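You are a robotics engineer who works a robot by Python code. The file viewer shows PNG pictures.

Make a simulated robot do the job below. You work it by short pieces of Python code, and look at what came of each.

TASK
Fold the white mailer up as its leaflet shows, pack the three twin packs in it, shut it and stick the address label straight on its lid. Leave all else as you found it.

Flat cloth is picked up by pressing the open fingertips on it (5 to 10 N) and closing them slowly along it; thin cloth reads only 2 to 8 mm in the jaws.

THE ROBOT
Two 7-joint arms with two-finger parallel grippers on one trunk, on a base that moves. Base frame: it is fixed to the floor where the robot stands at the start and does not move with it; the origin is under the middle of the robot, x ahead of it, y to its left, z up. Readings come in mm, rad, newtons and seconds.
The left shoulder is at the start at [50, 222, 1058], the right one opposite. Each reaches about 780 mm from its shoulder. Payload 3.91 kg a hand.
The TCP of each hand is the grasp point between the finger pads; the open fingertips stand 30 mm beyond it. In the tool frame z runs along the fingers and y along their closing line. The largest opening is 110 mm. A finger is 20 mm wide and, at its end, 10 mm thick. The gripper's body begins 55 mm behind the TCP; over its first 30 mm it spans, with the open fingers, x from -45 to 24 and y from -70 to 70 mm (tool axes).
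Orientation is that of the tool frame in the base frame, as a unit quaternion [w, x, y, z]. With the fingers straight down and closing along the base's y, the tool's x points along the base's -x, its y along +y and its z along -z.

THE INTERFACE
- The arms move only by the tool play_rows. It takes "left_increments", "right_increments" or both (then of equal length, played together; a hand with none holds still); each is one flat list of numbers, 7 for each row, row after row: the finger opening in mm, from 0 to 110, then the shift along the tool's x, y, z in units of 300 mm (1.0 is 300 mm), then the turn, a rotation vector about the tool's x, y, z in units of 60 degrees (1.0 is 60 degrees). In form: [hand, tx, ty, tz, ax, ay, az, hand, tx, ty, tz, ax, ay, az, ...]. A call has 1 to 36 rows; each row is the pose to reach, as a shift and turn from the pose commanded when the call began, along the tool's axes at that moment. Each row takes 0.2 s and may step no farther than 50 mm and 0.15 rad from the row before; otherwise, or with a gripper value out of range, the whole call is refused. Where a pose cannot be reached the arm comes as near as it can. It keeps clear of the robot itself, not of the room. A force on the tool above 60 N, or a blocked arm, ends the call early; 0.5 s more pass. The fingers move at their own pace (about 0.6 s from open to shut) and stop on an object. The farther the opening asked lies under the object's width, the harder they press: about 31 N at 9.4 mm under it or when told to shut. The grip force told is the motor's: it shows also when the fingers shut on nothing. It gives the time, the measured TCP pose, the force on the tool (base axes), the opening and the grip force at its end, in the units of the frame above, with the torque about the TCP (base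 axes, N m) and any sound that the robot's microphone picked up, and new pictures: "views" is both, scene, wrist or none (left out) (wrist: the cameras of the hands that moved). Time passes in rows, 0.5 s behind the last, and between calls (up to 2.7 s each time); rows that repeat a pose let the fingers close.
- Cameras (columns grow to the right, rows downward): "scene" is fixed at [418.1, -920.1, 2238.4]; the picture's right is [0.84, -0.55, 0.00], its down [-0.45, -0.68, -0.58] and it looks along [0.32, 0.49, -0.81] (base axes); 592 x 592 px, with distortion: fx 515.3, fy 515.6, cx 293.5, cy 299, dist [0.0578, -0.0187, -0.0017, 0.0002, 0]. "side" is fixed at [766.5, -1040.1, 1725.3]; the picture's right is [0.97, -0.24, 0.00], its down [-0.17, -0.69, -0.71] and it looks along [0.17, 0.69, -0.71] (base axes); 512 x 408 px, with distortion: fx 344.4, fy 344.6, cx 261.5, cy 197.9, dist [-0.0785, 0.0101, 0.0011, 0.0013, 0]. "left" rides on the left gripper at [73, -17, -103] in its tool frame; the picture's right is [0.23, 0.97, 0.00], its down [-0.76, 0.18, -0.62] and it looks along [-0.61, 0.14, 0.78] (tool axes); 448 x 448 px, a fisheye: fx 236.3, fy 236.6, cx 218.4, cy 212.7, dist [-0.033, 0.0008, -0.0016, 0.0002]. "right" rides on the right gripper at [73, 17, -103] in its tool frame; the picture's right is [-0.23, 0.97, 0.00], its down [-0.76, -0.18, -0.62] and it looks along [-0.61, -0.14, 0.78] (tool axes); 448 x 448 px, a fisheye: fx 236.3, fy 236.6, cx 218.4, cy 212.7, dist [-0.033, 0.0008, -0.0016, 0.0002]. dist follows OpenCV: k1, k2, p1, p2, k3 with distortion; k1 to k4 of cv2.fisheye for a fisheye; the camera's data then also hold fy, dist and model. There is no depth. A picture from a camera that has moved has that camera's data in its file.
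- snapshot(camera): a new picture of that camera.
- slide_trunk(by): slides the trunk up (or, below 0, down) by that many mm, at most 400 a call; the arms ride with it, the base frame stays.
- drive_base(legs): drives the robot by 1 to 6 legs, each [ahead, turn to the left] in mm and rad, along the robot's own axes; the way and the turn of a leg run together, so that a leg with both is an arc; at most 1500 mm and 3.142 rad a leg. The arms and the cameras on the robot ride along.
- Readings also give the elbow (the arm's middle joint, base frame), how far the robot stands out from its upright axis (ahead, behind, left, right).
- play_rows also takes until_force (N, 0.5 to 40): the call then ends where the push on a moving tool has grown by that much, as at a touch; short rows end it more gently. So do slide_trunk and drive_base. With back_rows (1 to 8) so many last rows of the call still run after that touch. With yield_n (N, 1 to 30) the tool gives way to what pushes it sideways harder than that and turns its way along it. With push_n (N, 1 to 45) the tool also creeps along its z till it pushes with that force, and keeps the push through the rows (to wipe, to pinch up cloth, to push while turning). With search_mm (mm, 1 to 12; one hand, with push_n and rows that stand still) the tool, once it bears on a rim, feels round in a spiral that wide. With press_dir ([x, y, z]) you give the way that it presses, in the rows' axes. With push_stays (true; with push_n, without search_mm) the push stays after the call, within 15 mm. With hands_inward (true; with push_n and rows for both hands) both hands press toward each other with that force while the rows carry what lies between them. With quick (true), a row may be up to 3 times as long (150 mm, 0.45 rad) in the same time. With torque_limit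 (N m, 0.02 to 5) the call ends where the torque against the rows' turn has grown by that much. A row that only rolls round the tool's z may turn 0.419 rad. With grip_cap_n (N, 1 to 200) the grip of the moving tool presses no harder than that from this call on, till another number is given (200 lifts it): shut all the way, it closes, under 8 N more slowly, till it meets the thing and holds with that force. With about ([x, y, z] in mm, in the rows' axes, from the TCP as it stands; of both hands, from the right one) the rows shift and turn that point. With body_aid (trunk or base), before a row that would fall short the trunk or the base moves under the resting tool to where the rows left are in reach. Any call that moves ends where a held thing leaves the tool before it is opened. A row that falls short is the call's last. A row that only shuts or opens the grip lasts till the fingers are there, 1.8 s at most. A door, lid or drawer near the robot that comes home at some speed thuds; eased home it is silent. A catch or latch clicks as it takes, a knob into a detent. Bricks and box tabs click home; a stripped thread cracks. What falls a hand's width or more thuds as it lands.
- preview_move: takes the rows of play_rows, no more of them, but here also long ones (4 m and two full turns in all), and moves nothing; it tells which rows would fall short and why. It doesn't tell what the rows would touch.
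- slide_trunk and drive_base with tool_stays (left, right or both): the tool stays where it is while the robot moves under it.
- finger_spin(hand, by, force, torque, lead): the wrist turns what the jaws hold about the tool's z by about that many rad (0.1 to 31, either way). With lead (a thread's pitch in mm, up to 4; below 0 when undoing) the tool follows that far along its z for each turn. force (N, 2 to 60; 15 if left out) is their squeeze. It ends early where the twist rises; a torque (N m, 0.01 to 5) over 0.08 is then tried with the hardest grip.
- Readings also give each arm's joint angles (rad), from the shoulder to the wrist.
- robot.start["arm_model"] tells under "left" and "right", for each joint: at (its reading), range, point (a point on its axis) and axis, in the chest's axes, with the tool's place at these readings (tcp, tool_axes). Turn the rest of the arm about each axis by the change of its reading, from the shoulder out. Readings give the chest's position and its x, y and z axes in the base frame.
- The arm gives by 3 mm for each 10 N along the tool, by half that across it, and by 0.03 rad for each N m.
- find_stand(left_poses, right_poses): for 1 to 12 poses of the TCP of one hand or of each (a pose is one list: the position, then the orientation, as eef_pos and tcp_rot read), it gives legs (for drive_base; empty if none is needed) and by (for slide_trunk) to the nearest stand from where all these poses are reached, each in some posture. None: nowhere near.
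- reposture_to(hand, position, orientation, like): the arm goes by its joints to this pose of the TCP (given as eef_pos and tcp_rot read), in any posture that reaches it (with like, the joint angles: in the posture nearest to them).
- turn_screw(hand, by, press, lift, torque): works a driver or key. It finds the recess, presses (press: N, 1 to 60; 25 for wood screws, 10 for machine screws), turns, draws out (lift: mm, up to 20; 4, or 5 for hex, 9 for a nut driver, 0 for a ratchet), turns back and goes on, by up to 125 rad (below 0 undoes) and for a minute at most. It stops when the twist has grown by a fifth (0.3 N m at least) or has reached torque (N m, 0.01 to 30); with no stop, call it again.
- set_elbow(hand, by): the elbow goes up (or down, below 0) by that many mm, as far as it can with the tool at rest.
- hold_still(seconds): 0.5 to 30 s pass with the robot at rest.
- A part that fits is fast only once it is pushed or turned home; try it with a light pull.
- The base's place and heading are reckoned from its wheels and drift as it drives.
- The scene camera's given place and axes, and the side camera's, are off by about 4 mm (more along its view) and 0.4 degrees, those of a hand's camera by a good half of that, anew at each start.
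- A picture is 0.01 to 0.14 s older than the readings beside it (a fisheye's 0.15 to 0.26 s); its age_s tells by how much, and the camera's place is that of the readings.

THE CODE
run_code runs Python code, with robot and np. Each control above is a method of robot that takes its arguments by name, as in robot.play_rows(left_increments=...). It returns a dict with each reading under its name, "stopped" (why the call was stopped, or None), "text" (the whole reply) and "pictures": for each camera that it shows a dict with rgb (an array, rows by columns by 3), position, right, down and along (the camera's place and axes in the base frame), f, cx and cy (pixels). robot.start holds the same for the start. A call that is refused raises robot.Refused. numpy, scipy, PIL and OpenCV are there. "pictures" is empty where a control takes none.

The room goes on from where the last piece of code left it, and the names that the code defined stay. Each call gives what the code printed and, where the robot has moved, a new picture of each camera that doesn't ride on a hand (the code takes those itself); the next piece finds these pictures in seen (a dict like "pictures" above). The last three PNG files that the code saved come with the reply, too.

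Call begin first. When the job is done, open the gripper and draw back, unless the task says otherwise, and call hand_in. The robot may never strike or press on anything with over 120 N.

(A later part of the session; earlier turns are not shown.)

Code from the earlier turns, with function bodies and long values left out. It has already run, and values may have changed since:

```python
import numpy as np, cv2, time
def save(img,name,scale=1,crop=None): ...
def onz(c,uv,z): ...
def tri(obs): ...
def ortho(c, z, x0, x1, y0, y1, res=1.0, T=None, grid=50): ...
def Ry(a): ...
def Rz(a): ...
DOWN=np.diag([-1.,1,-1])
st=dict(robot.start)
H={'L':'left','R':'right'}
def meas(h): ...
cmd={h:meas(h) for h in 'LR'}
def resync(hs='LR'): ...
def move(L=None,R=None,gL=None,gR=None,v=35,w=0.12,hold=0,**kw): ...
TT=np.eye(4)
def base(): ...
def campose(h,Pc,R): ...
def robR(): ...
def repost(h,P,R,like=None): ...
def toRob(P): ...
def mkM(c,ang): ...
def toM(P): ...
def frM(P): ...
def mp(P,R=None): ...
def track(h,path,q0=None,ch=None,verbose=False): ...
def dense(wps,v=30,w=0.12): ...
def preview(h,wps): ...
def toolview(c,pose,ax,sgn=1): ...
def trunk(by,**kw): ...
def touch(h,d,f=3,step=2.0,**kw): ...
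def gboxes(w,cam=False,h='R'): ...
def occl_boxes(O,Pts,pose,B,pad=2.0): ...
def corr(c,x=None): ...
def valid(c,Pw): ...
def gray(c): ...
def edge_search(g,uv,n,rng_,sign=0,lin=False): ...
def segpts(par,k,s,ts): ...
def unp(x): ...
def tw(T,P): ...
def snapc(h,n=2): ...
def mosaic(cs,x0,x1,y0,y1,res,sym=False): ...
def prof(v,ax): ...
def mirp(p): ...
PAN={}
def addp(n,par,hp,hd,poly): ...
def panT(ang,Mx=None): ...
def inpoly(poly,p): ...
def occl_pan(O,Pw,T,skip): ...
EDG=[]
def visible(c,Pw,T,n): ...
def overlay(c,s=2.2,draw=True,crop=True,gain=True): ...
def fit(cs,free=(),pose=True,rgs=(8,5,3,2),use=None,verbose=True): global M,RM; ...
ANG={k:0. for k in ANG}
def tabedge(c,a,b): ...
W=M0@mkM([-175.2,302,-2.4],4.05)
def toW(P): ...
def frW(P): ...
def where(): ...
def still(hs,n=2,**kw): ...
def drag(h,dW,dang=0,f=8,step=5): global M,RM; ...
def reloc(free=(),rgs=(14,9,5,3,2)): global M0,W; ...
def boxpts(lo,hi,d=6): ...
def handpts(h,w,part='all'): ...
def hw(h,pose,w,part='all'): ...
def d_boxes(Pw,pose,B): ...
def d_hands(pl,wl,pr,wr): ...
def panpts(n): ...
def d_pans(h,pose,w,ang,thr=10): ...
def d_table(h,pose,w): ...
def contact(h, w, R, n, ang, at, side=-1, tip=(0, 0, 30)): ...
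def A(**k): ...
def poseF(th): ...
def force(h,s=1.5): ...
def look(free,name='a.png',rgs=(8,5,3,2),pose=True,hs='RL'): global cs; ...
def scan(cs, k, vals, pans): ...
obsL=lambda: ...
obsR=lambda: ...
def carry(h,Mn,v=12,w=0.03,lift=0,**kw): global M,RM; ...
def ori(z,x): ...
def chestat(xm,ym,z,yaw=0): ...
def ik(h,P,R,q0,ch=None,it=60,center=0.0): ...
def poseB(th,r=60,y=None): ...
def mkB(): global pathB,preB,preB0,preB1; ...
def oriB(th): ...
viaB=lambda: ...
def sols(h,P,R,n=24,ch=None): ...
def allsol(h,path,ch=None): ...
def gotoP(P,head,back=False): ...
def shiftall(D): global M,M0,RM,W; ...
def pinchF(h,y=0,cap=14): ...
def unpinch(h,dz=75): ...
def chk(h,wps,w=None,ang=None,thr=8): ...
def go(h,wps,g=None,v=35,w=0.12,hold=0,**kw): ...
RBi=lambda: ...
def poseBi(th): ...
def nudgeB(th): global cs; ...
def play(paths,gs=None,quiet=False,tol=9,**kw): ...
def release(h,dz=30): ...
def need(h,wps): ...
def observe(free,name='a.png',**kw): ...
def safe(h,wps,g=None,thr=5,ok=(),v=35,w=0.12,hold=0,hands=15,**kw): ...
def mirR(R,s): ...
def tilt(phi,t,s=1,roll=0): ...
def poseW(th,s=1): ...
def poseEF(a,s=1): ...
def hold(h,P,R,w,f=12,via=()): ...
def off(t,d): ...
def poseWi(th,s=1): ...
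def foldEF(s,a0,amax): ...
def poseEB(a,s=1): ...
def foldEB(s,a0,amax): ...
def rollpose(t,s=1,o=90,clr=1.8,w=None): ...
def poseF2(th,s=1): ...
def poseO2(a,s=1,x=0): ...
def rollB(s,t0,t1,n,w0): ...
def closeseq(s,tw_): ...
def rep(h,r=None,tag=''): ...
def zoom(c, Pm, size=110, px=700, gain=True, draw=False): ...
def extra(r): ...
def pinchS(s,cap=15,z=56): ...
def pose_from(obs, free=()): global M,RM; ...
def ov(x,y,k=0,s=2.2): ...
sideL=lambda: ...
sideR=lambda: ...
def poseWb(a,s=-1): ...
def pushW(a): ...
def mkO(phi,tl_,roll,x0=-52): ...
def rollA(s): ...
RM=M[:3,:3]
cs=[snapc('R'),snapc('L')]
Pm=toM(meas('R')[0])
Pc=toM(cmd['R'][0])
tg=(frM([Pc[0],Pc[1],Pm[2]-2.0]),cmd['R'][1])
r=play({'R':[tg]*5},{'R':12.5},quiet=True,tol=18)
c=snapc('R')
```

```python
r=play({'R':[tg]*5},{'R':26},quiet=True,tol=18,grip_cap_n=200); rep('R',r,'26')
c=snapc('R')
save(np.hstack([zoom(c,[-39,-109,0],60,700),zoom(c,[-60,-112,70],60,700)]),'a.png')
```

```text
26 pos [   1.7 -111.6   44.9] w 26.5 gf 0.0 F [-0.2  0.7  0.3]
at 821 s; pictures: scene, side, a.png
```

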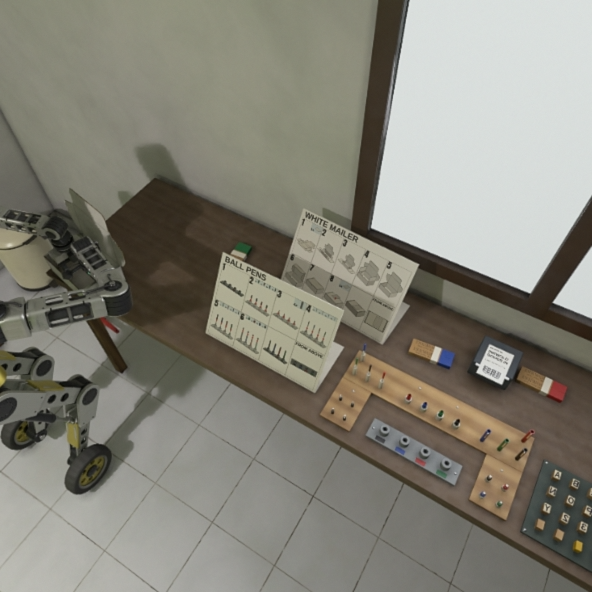

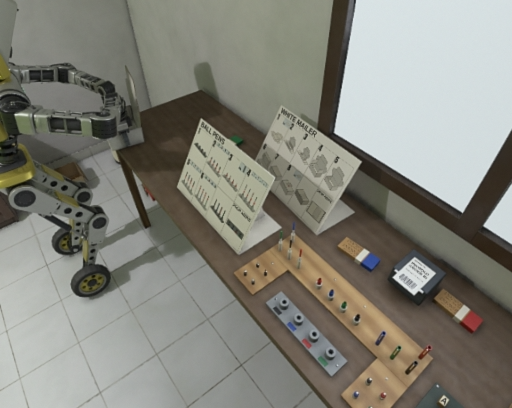

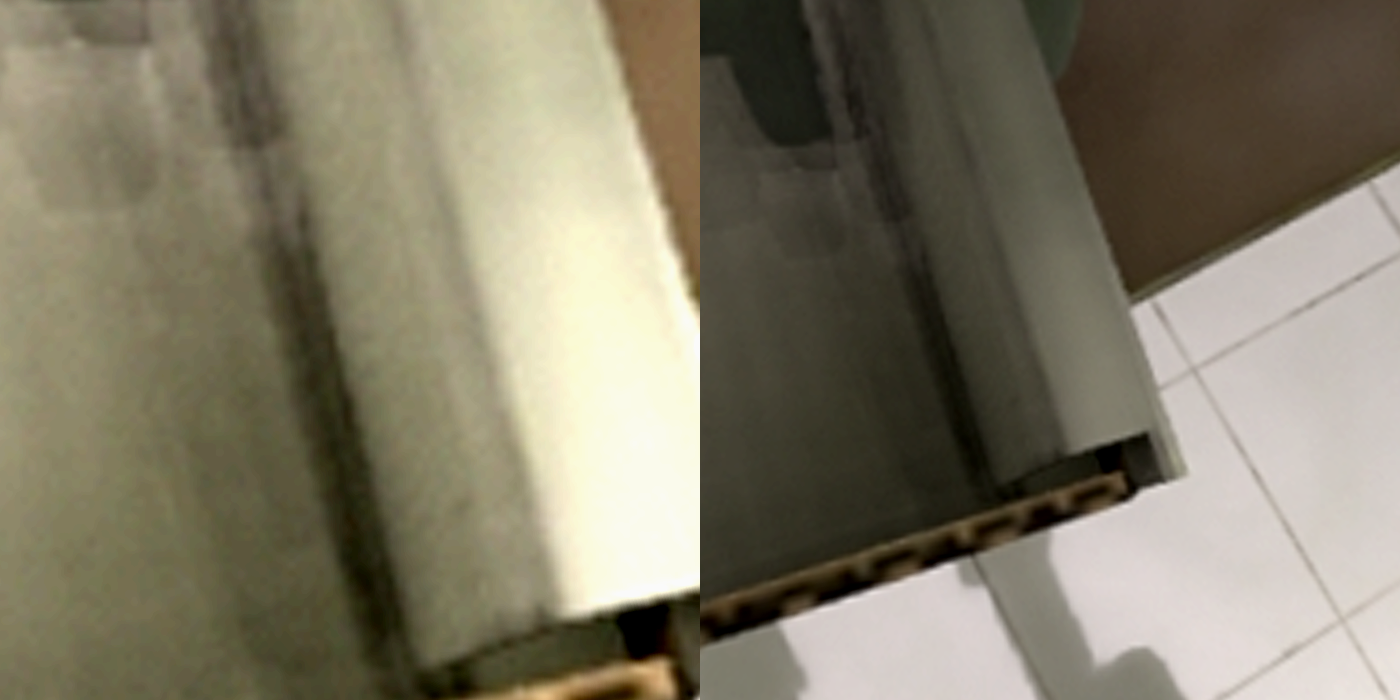

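```python
def upd(r):
    for k,v in r.items():
        if k!='pictures': st[k]=v
    for l in r.get('text','').split('\n'):
        if 'heard' in l or 'sound' in l: print('>>> t=%s %s'%(r.get('clock'),l))
    return r
resync('R')
r=move(R=(cmd['R'][0]+[0,0,105],None),v=15,quiet=True,hold=1); rep('R',r); resync('R')
release('L',25)
r=move(L=(frM([-12,45,150]),None),v=20,quiet=True,hold=1); resync()
ANG.update(oR=88,sR=90,iR=89)
print(toM(sideL()[0]),toM(sideR()[0]),toM(cmd['L'][0]),toM(cmd['R'][0]))
print(chk('R',[sideR()]) if False else '')
```

```text
pos [  -0.4 -113.1  147.6] w 26.5 gf 0.2 F [-0.4  0.1  0.9] 
[-15.7 223.1 198.2] [ -15.7 -223.1  198.2] [-12.6  46.  150.7] [   1.  -112.6  146.4]
at 825 s; pictures: scene, side
```

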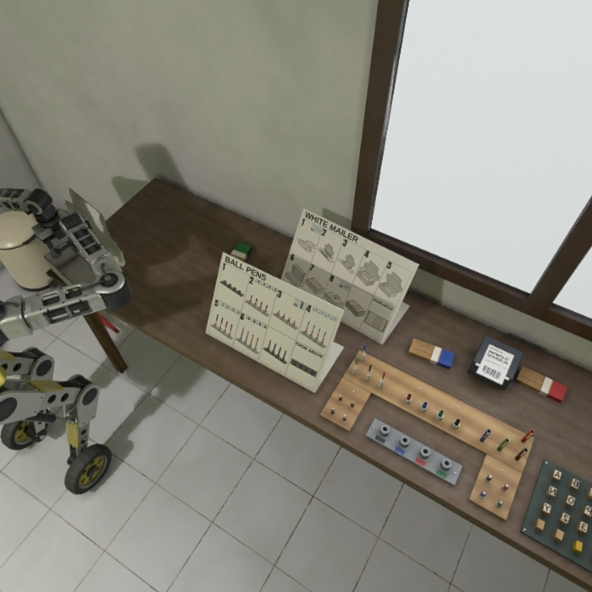

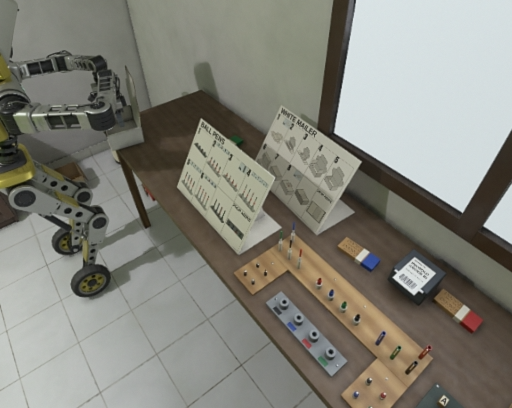

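```python
safe('R',[(frM([-25,-200,190]),cmd['R'][1]),sideR()],thr=8,hold=1)
safe('L',[(frM([-25,150,190]),cmd['L'][1]),sideL()],thr=8,hold=1)
move(gL=110,gR=110,hold=3,quiet=True); resync()
look(['F','B','lid','wL','wR','oL','oR'],'a.png'); where()
save(np.hstack([zoom(cs[0],[0,108,30],200,700),zoom(cs[1],[0,-108,30],200,700)]),'b.png')
```

```text
fit n 112 med 0.28 pose vs M0 [-98.1 167. ] -5.85 {'F': np.float64(97.2), 'B': np.float64(94.3), 'lid': np.float64(-7.0), 'wL': np.float64(-17.7), 'wR': np.float64(-4.5), 'oL': np.float64(86.8), 'oR': np.float64(90.0)}
box in W [  67.4 -140.1] -9.9 robot in W [-365.9 -114.3] 1.0 robot in M [-431.3  -49.1]
at 833 s; pictures: scene, side, a.png, b.png
```

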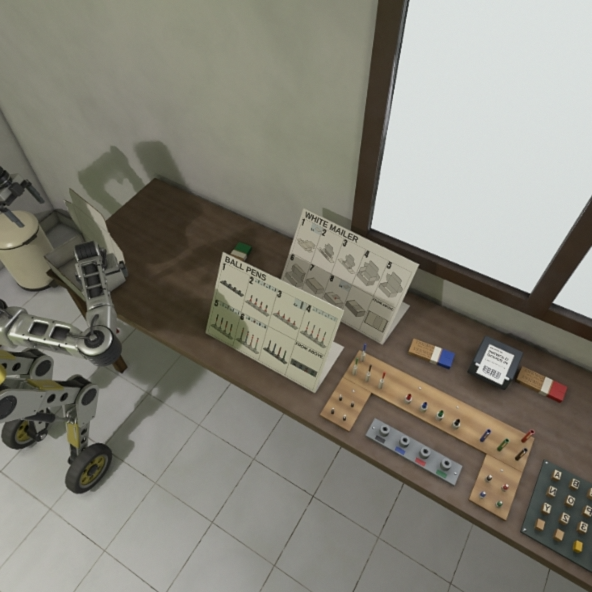

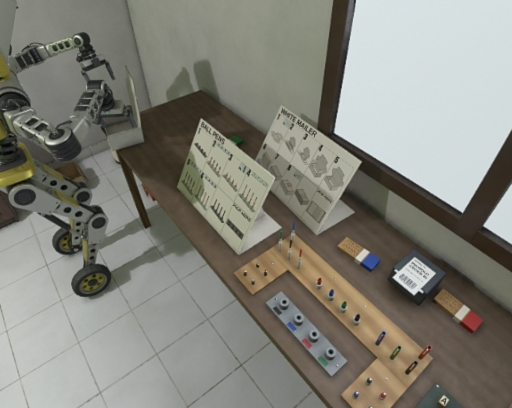

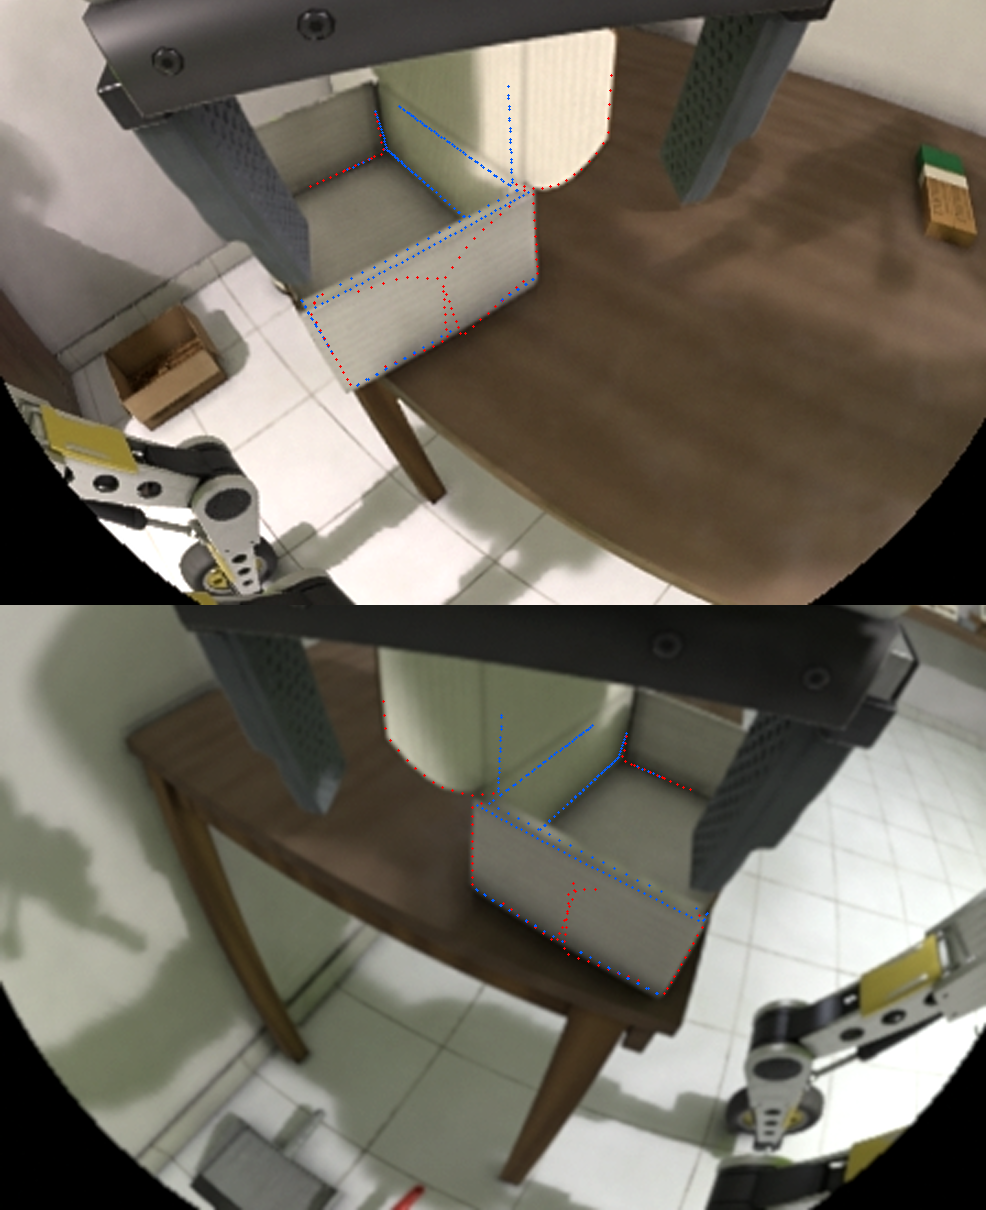

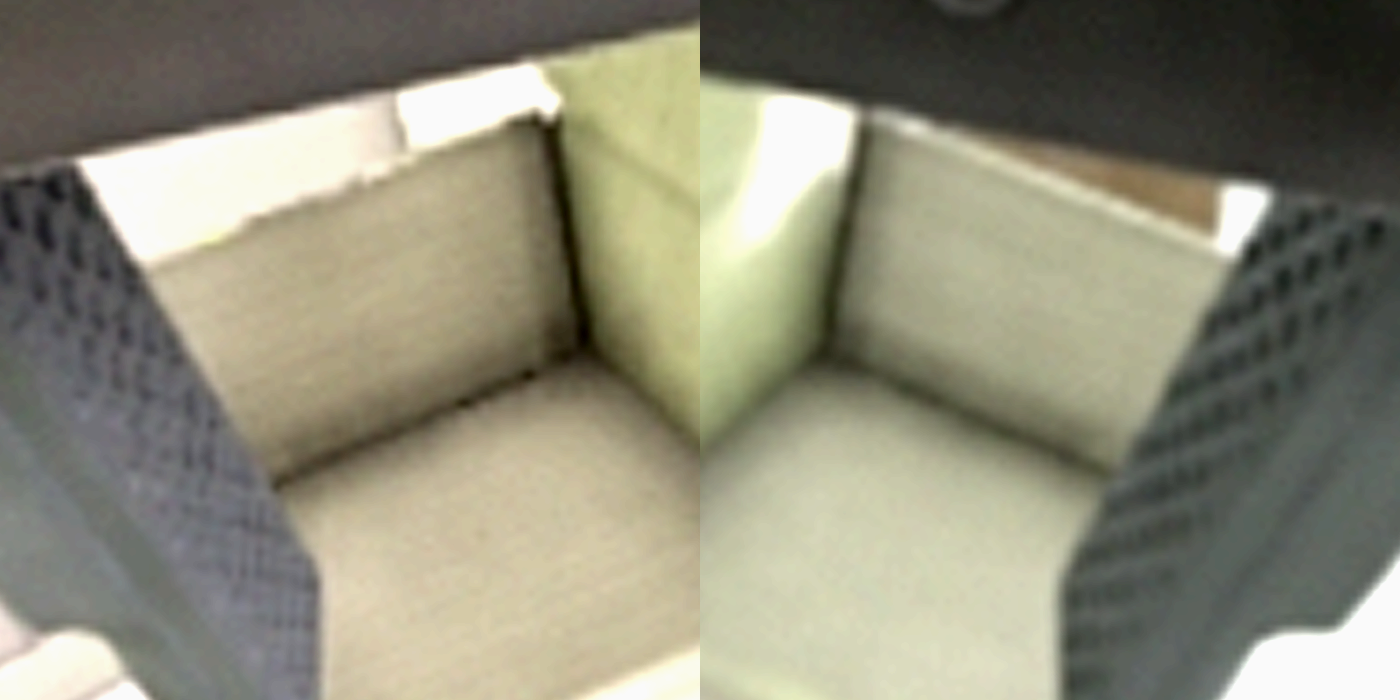

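```python
EDG_all=list(EDG)
EDG[:]=[e for e in EDG if e[0] not in('eFL','eFR','eBL','eBR') and e[3]!='slot']
ANG.update(F=88.,B=87.,lid=-2.,wL=0.,wR=3.,oL=88.,oR=89.,eFL=90,eFR=90,eBL=90,eBR=90)
fit(cs,['lid','wL','wR','oL','oR'],rgs=(4,3,2)); where()
save(np.vstack([overlay(c) for c in cs]),'a.png')
for k in ['lid','flap','wL','F','oL']: print(k,np.round(PAN[k]['poly'],1).tolist())
```

```text
fit n 83 med 0.22 pose vs M0 [-99.4 166.5] -6.47 {'lid': np.float64(-5.0), 'wL': np.float64(-1.2), 'wR': np.float64(8.1), 'oL': np.float64(85.5), 'oR': np.float64(88.1)}
box in W [  66.1 -140.6] -10.52 robot in W [-365.9 -114.3] 1.0 robot in M [-429.5  -53. ]
lid [[150.5, -103.5], [294.0, -103.5], [294.0, 103.5], [150.5, 103.5]]
flap [[294.0, -99.0], [347.0, -99.0], [360.0, -93.0], [365.0, -80.0], [365.0, 80.0], [360.0, 93.0], [347.0, 99.0], [294.0, 99.0]]
wL [[153.0, 103.5], [287.0, 103.5], [264.0, 172.5], [213.0, 172.5], [192.0, 160.0], [174.0, 145.0], [160.0, 126.0]]
F [[-73.5, -112.0], [-73.5, 112.0], [-151.0, 112.0], [-151.0, 10.0], [-141.0, 5.0], [-141.0, -5.0], [-151.0, -10.0], [-151.0, -112.0]]
oL [[-74.5, 115.3], [74.5, 115.3], [74.5, 193.0], [-74.5, 193.0]]
at 833 s; pictures: a.png
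```

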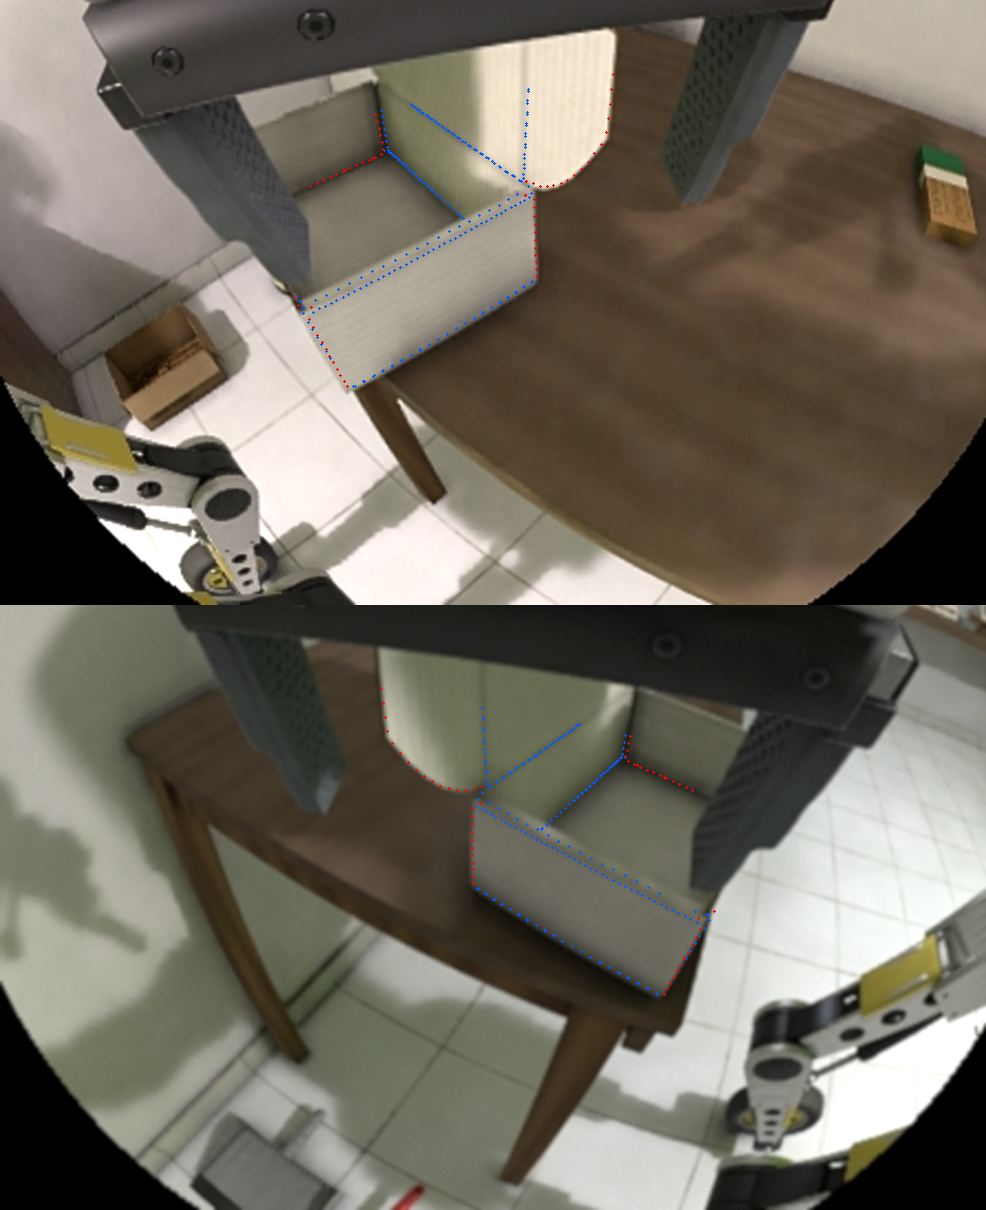

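```python
parkL=lambda: campose('L',frM([-130,390,290]),RM@Rz(-55)@Ry(-20)@DOWN)
safe('L',[parkL()],thr=8,hold=1)
Rp=Rz(90)@DOWN
safe('R',[mp([-70,-150,170],Rz(80)@DOWN),mp([-75,-25,150],Rp)],g=30,thr=8,hold=1)
pinchF('R',-25,cap=22); f0=np.zeros(3); rep('R')
r=carry('R',W@mkM([112,-165,2.4],0),lift=.5,v=8,w=.02); rep('R',r)
unpinch('R')
```

```text
R pos [446.3 444.5 844.6] err [-0.6 -0.1 -0.5] rerr [-0.2 -0.   0.1] F [0.2 0.3 0.4] w 2.4 gf 19.1 q [1.35, 0.42, -1.64, 1.95, 1.32, -1.5, 0.17]
   stop: None | 
 pos [-75.3 -24.6  62.2] w 2.4 gf 19.1 F [0.3 0.2 0.4] 
R pos [507.5 429.7 845.6] err [0.3 1.3 0. ] rerr [-0.4  0.4  0. ] F [-0.3  0.6 -0.1] w 2.4 gf 18.9 q [1.38, 0.52, -1.65, 1.83, 1.37, -1.45, -0.22]
   stop: None | 
 pos [-74.  -23.6  63.2] w 2.4 gf 18.9 F [-0.   0.7 -0.1]
at 846 s; pictures: scene, side
```

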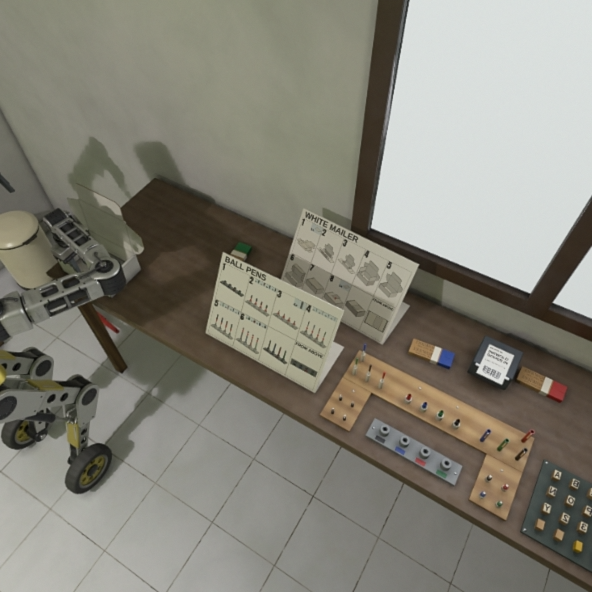

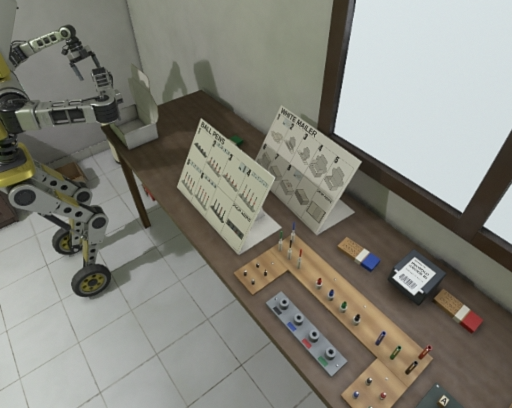

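```python
def pressdown(h,xy,R,z0=125,zmin=100,f=14):
    safe(h,[mp([xy[0],xy[1],z0+15],R)],g=0,thr=6,hold=2); e=cmd[h][0]-meas(h)[0]
    move(**{h:(frM([xy[0],xy[1],z0-8])+e,None)},v=10,quiet=True,hold=1)
    r=touch(h,[0,0,zmin-z0+8],f=2,step=1.0,quiet=True); print('touch',toM(meas(h)[0]),r['stopped'])
    resync(h)
    r=still(h,8,push_n=f,quiet=True); print('pushed',toM(meas(h)[0]),st[H[h]+'_contact_force'],extra(r))
    resync(h); move(**{h:(cmd[h][0]+[0,0,30],None)},v=10,quiet=True,hold=1,tol=16); resync(h)
pressdown('R',[-5,-110],Rz(40)@DOWN)
```

```text
touch [  -3.8 -110.3  110.6] stopped in row 9 (right hand): the force on the tool changed by as much as was asked; the commanded pose now lies on the row's line, as far along as the tool got
>>> t=853.0 heard: click, click
R pos [605.  379.3 892.6] err [-1.1  1.9 -0.4] rerr [ 0.3 -0.3 -0. ] F [ 0.3 -0.2 14.7] w 0.3 gf 15.3 q [1.42, 0.68, -1.53, 1.66, 1.45, -1.52, 0.3]
   stop: None | heard: click, click
pushed [  -4.  -108.1  110.2] [0.3, -0.2, 14.7] heard: click, click
at 854 s; pictures: scene, side
```

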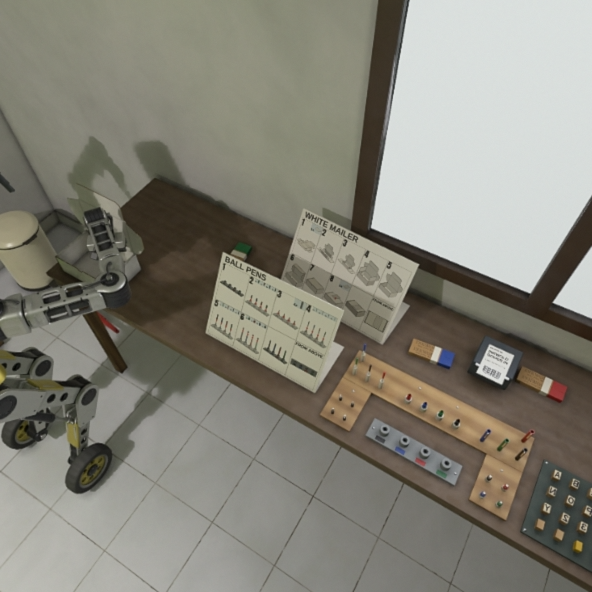

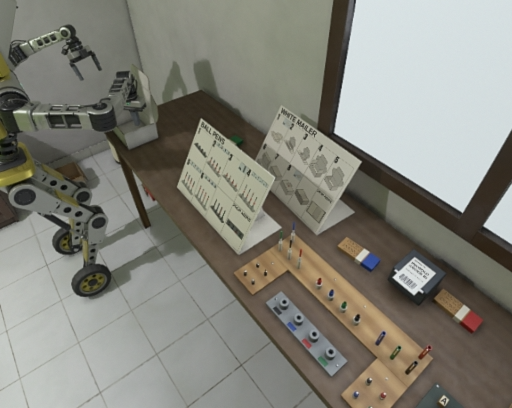

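```python
pressdown('R',[-5,-110],Rz(40)@DOWN)
pressdown('R',[-5,110],Rz(40)@DOWN)
```

```text
touch [  -6.7 -108.2  109.5] stopped in row 9 (right hand): the force on the tool changed by as much as was asked; the commanded pose now lies on the row's line, as far along as the tool got
pushed [  -6.6 -107.8  109.5] [0.7, -2.3, 15.7] 
touch [ -4.1 108.2 110.4] stopped in row 8 (right hand): the force on the tool changed by as much as was asked; the commanded pose now lies on the row's line, as far along as the tool got
>>> t=868.0 heard: click, click
R pos [518.4 580.  890.5] err [-1.7  1.7 -2.3] rerr [ 0.3 -0.1 -0. ] F [-0.8 -2.3 13.2] w 0.3 gf 15.4 q [1.42, 0.02, -1.52, 1.2, 1.41, -1.55, 0.51]
   stop: None | heard: click, click
pushed [ -5.  110.4 108.1] [-0.8, -2.3, 13.2] heard: click, click
at 869 s; pictures: scene, side
```

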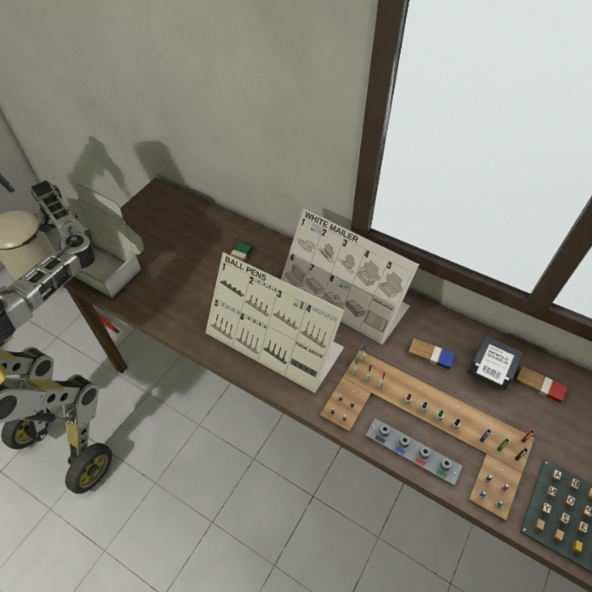

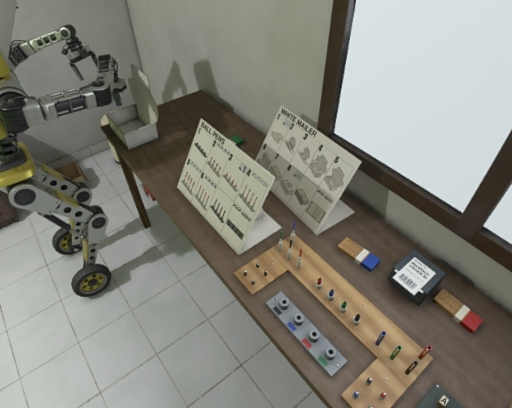

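```python
pressdown('R',[-5,110],Rz(40)@DOWN,f=20)
cs=[snapc('R')]
pressdown('R',[-5,-110],Rz(40)@DOWN,f=20)
```

```text
touch [ -5.2 108.3 109.8] stopped in row 8 (right hand): the force on the tool changed by as much as was asked; the commanded pose now lies on the row's line, as far along as the tool got
pushed [ -5.1 109.4 108.1] [0.4, -3.2, 19.8] 
touch [  -3.7 -110.5  108.3] stopped in row 7 (right hand): the force on the tool changed by as much as was asked; the commanded pose now lies on the row's line, as far along as the tool got
pushed [  -5.4 -109.7  109. ] [-2.1, -2.2, 21.1]
at 883 s; pictures: scene, side
```

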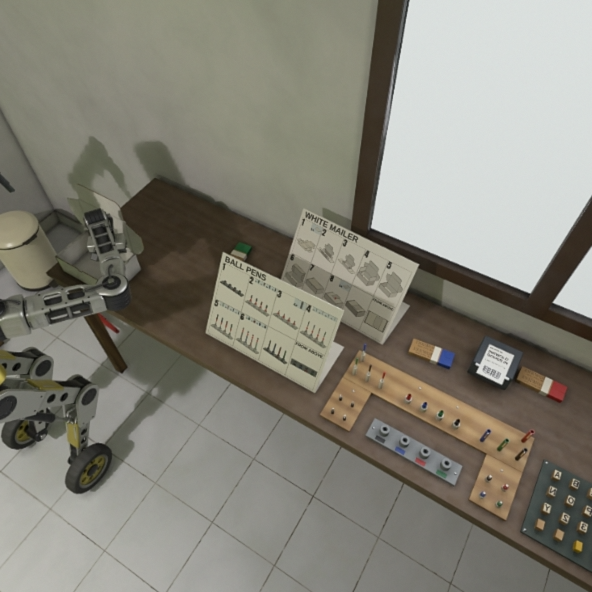

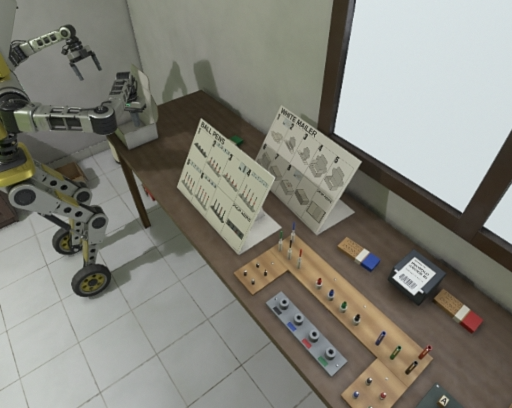

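```python
safe('R',[(frM([-25,-200,190]),cmd['R'][1]),sideR()],thr=8,hold=1)
observe(['lid','wL','wR','oL','oR'])
print(np.round(W,3),np.round(TT,3))
```

```text
fit n 95 med 0.24 pose vs M0 [-55.4 146.9] 4.62 {'lid': np.float64(-7.9), 'wL': np.float64(2.0), 'wR': np.float64(8.3), 'oL': np.float64(85.2), 'oR': np.float64(84.6)}
box in W [ 108.5 -163.2] 0.57 robot in W [-365.9 -114.3] 1.0 robot in M [-473.9   53.6]
[[  0.9  -0.4   0.  398.6]
 [  0.4   0.9   0.  588.3]
 [  0.    0.    1.  780. ]
 [  0.    0.    0.    1. ]] [[  0.9  -0.4   0.  320. ]
 [  0.4   0.9   0.  497. ]
 [  0.    0.    1.    0. ]
 [  0.    0.    0.    1. ]]
at 887 s; pictures: scene, side, a.png
```

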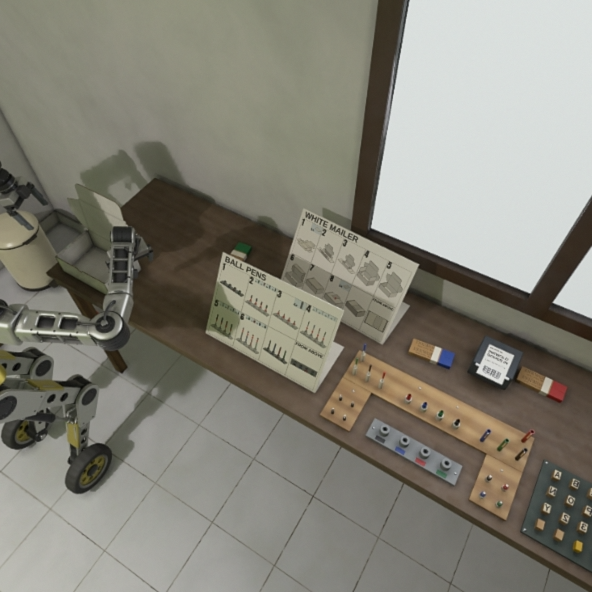

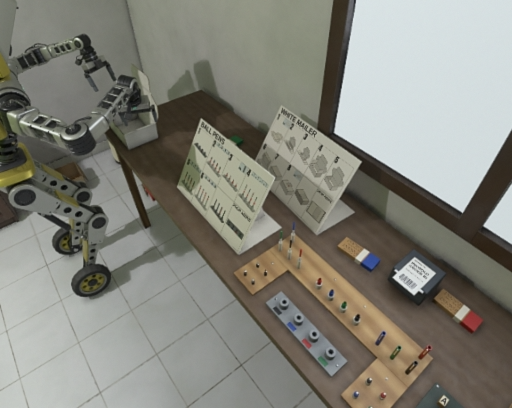

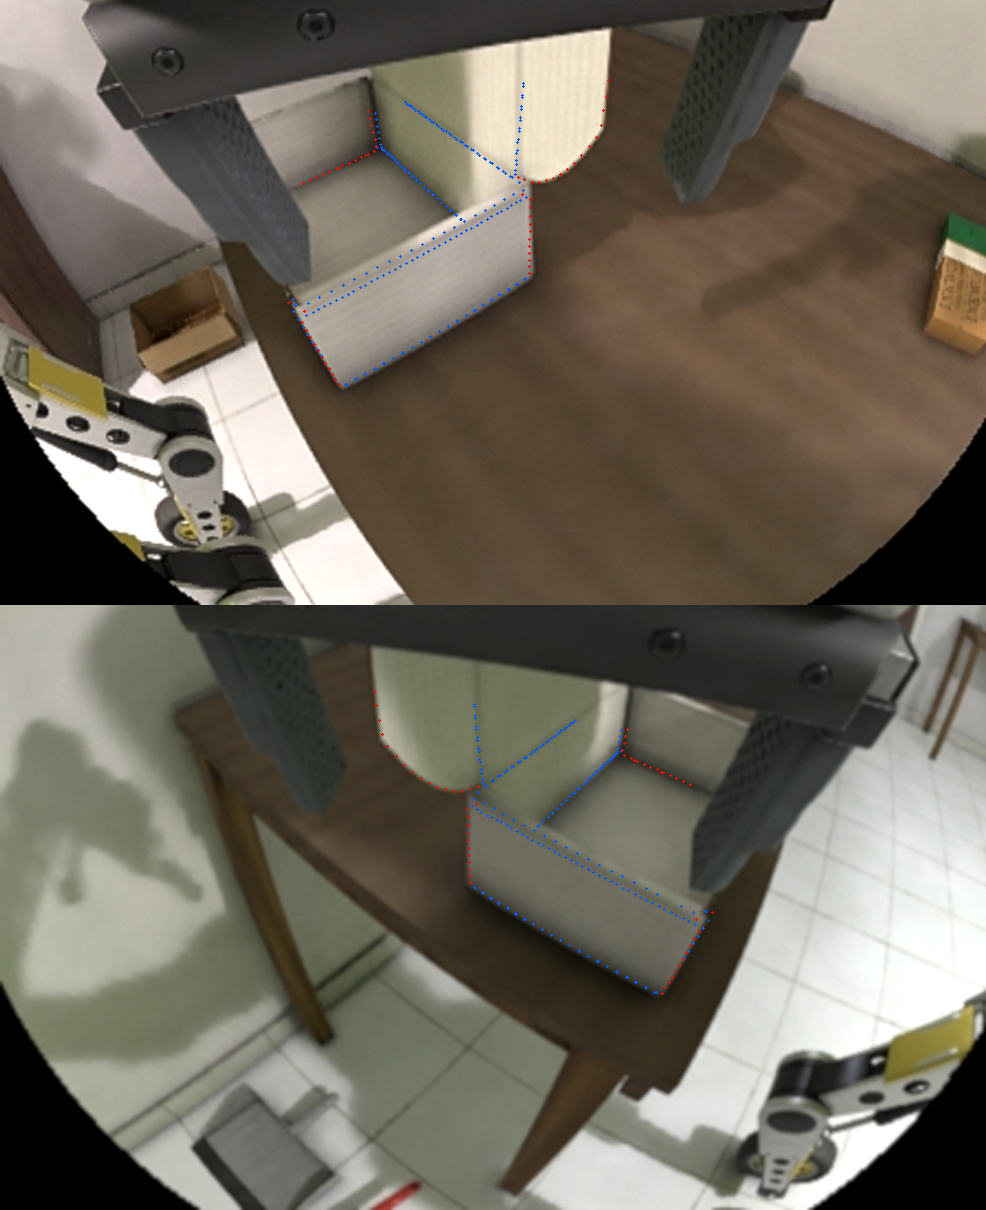

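```python
RW=W[:3,:3]
print(toW(cmd['R'][0]),toW(st['right_elbow']),st['chest position'])
v1=(frW([120,-450,200]),RW@Ry(-10)@DOWN)
safe('R',[v1],thr=8,hold=2); c1=snapc('R'); print(toW(st['right_elbow']))
v2=(frW([230,-420,170]),RW@Rz(-20)@DOWN)
print(preview('R',[v2]))
safe('R',[v2],thr=8,hold=2); c2=snapc('R'); print(toW(st['right_elbow']))
def big(c,s=2.2): return cv2.resize(c['rgb'][::-1,::-1],None,fx=s,fy=s,interpolation=cv2.INTER_CUBIC)
save(np.hstack([big(c1,2),big(c2,2)]),'a.png')
save(np.hstack([ortho(c,20,330,560,-640,-440,0.33,W,20) for c in(c1,c2)]),'b.png')
```

```text
[  93.5 -386.9  200.2] [-171.3 -605.7  332.8] [110.0, 339.2, 1130.2]
[-158.7 -593.   336.4]
every row is in reach
[ -49.8 -486.5  336.3]
at 891 s; pictures: scene, side, a.png, b.png
```

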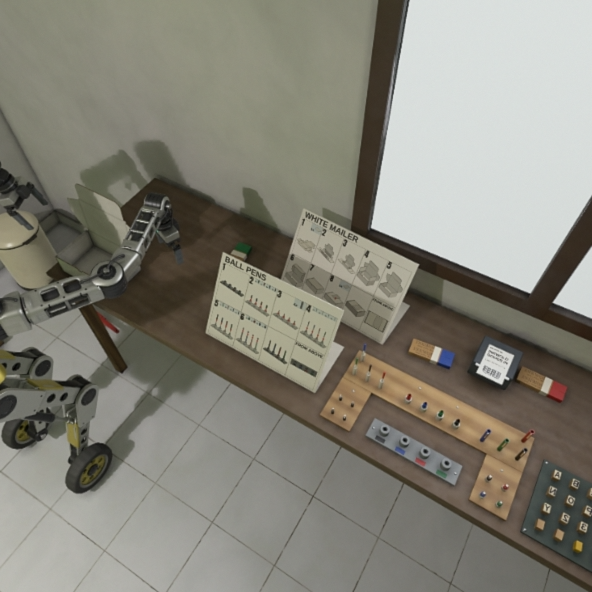

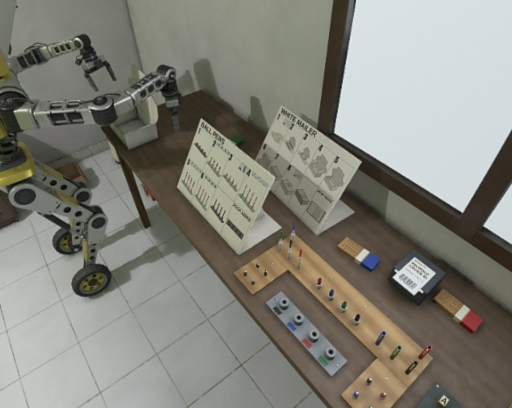

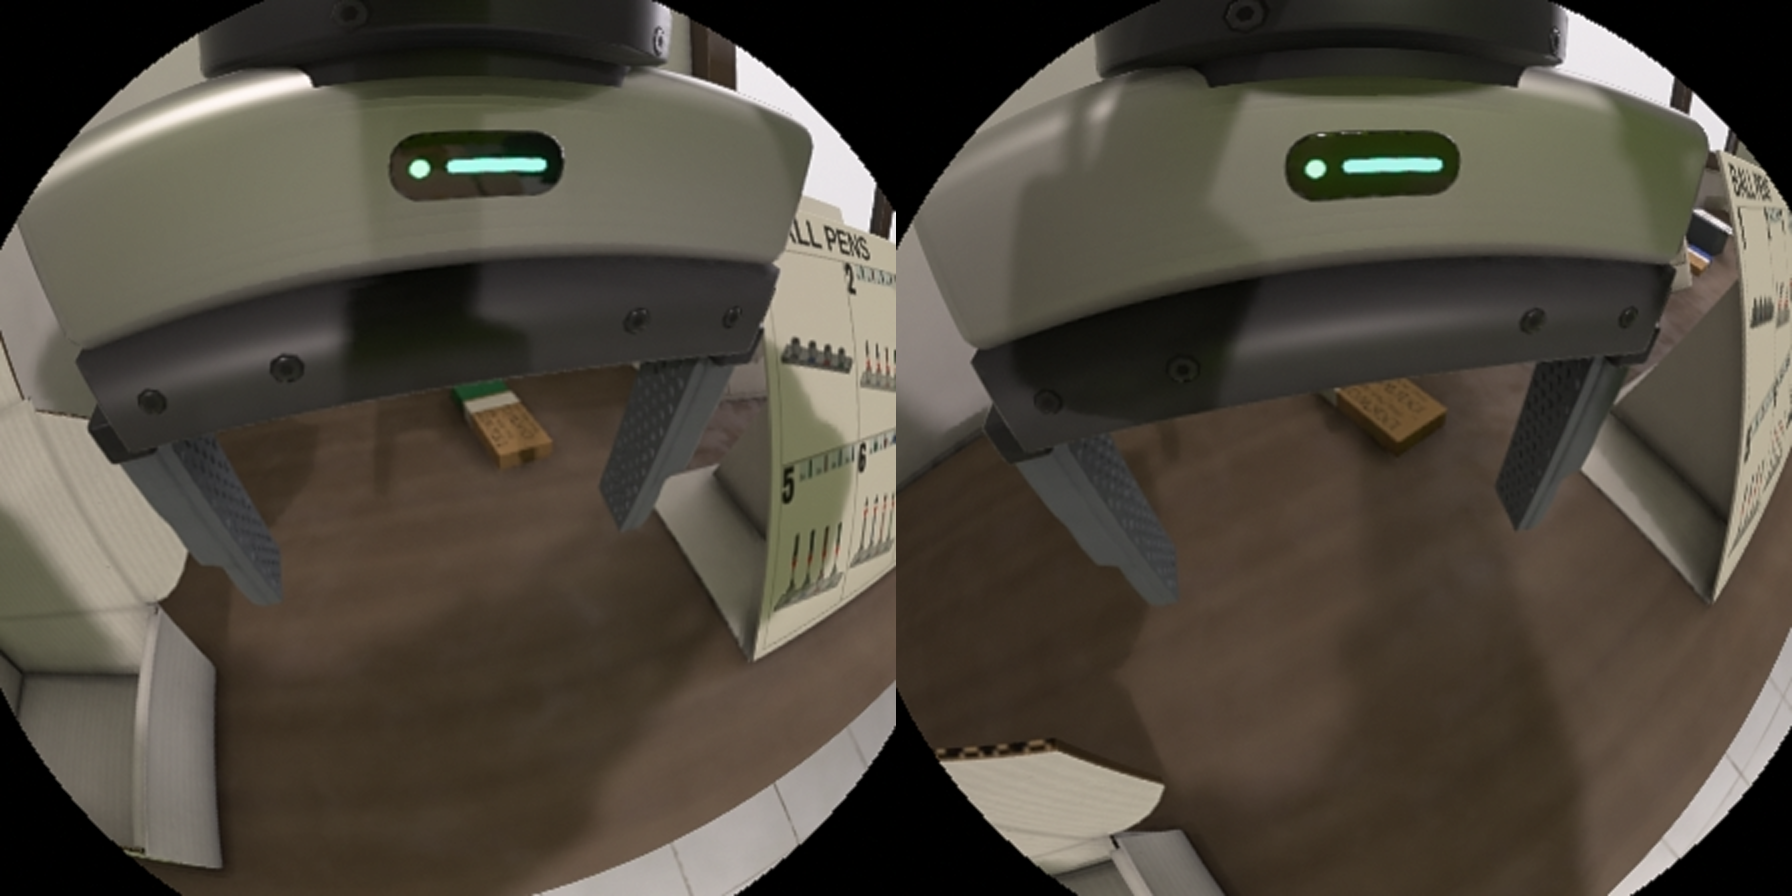

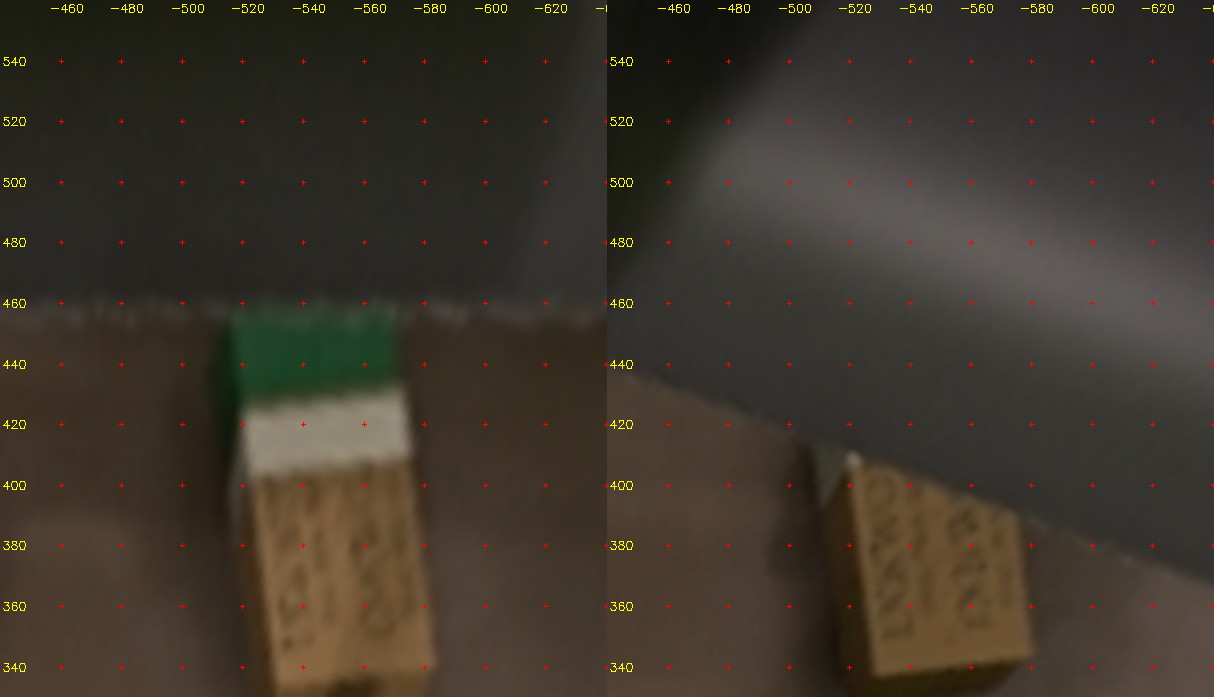

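```python
print(robot.start['stands out'], st['stands out'])
sc=seen['scene']; sd=seen['side']
b=base()
def torob(P): return Rz(-np.degrees(b[2]))@(np.array(P)-[b[0],b[1],0])
print('wheel1',*[ (torob(x[0]),x[1]) for x in [tri([(sc,np.array([92.,468])),(sd,np.array([92.,280]))])]])
print('wheel2',*[ (torob(x[0]),x[1]) for x in [tri([(sc,np.array([20.,434])),(sd,np.array([66.,242]))])]])
print('knee',*[ (torob(x[0]),x[1]) for x in [tri([(sc,np.array([80.,395])),(sd,np.array([95.,218]))])]])
print('legfoot',toW(onz(sc,np.array([123.,370]),0)),toW(onz(sd,np.array([145.,228]),0)))
cL=snapc('L'); save(big(cL),'a.png')
```

```text
[400.0, 293.0, 570.0, 334.0] [635.0, 293.0, 506.0, 437.0]
wheel1 (array([ -95. , -254.8,  187.9]), [4.169387434721225, 3.1031542432472152])
wheel2 (array([-142.1,  110.3,  163.2]), [5.67542621542988, 3.935779633473092])
knee (array([  55.7, -178.9,  498. ]), [5.052502950771327, 3.7581362948081773])
legfoot [ -48.8  -59.2 -780. ] [ -42.8  -21.7 -780. ]
at 891 s; pictures: a.png
```

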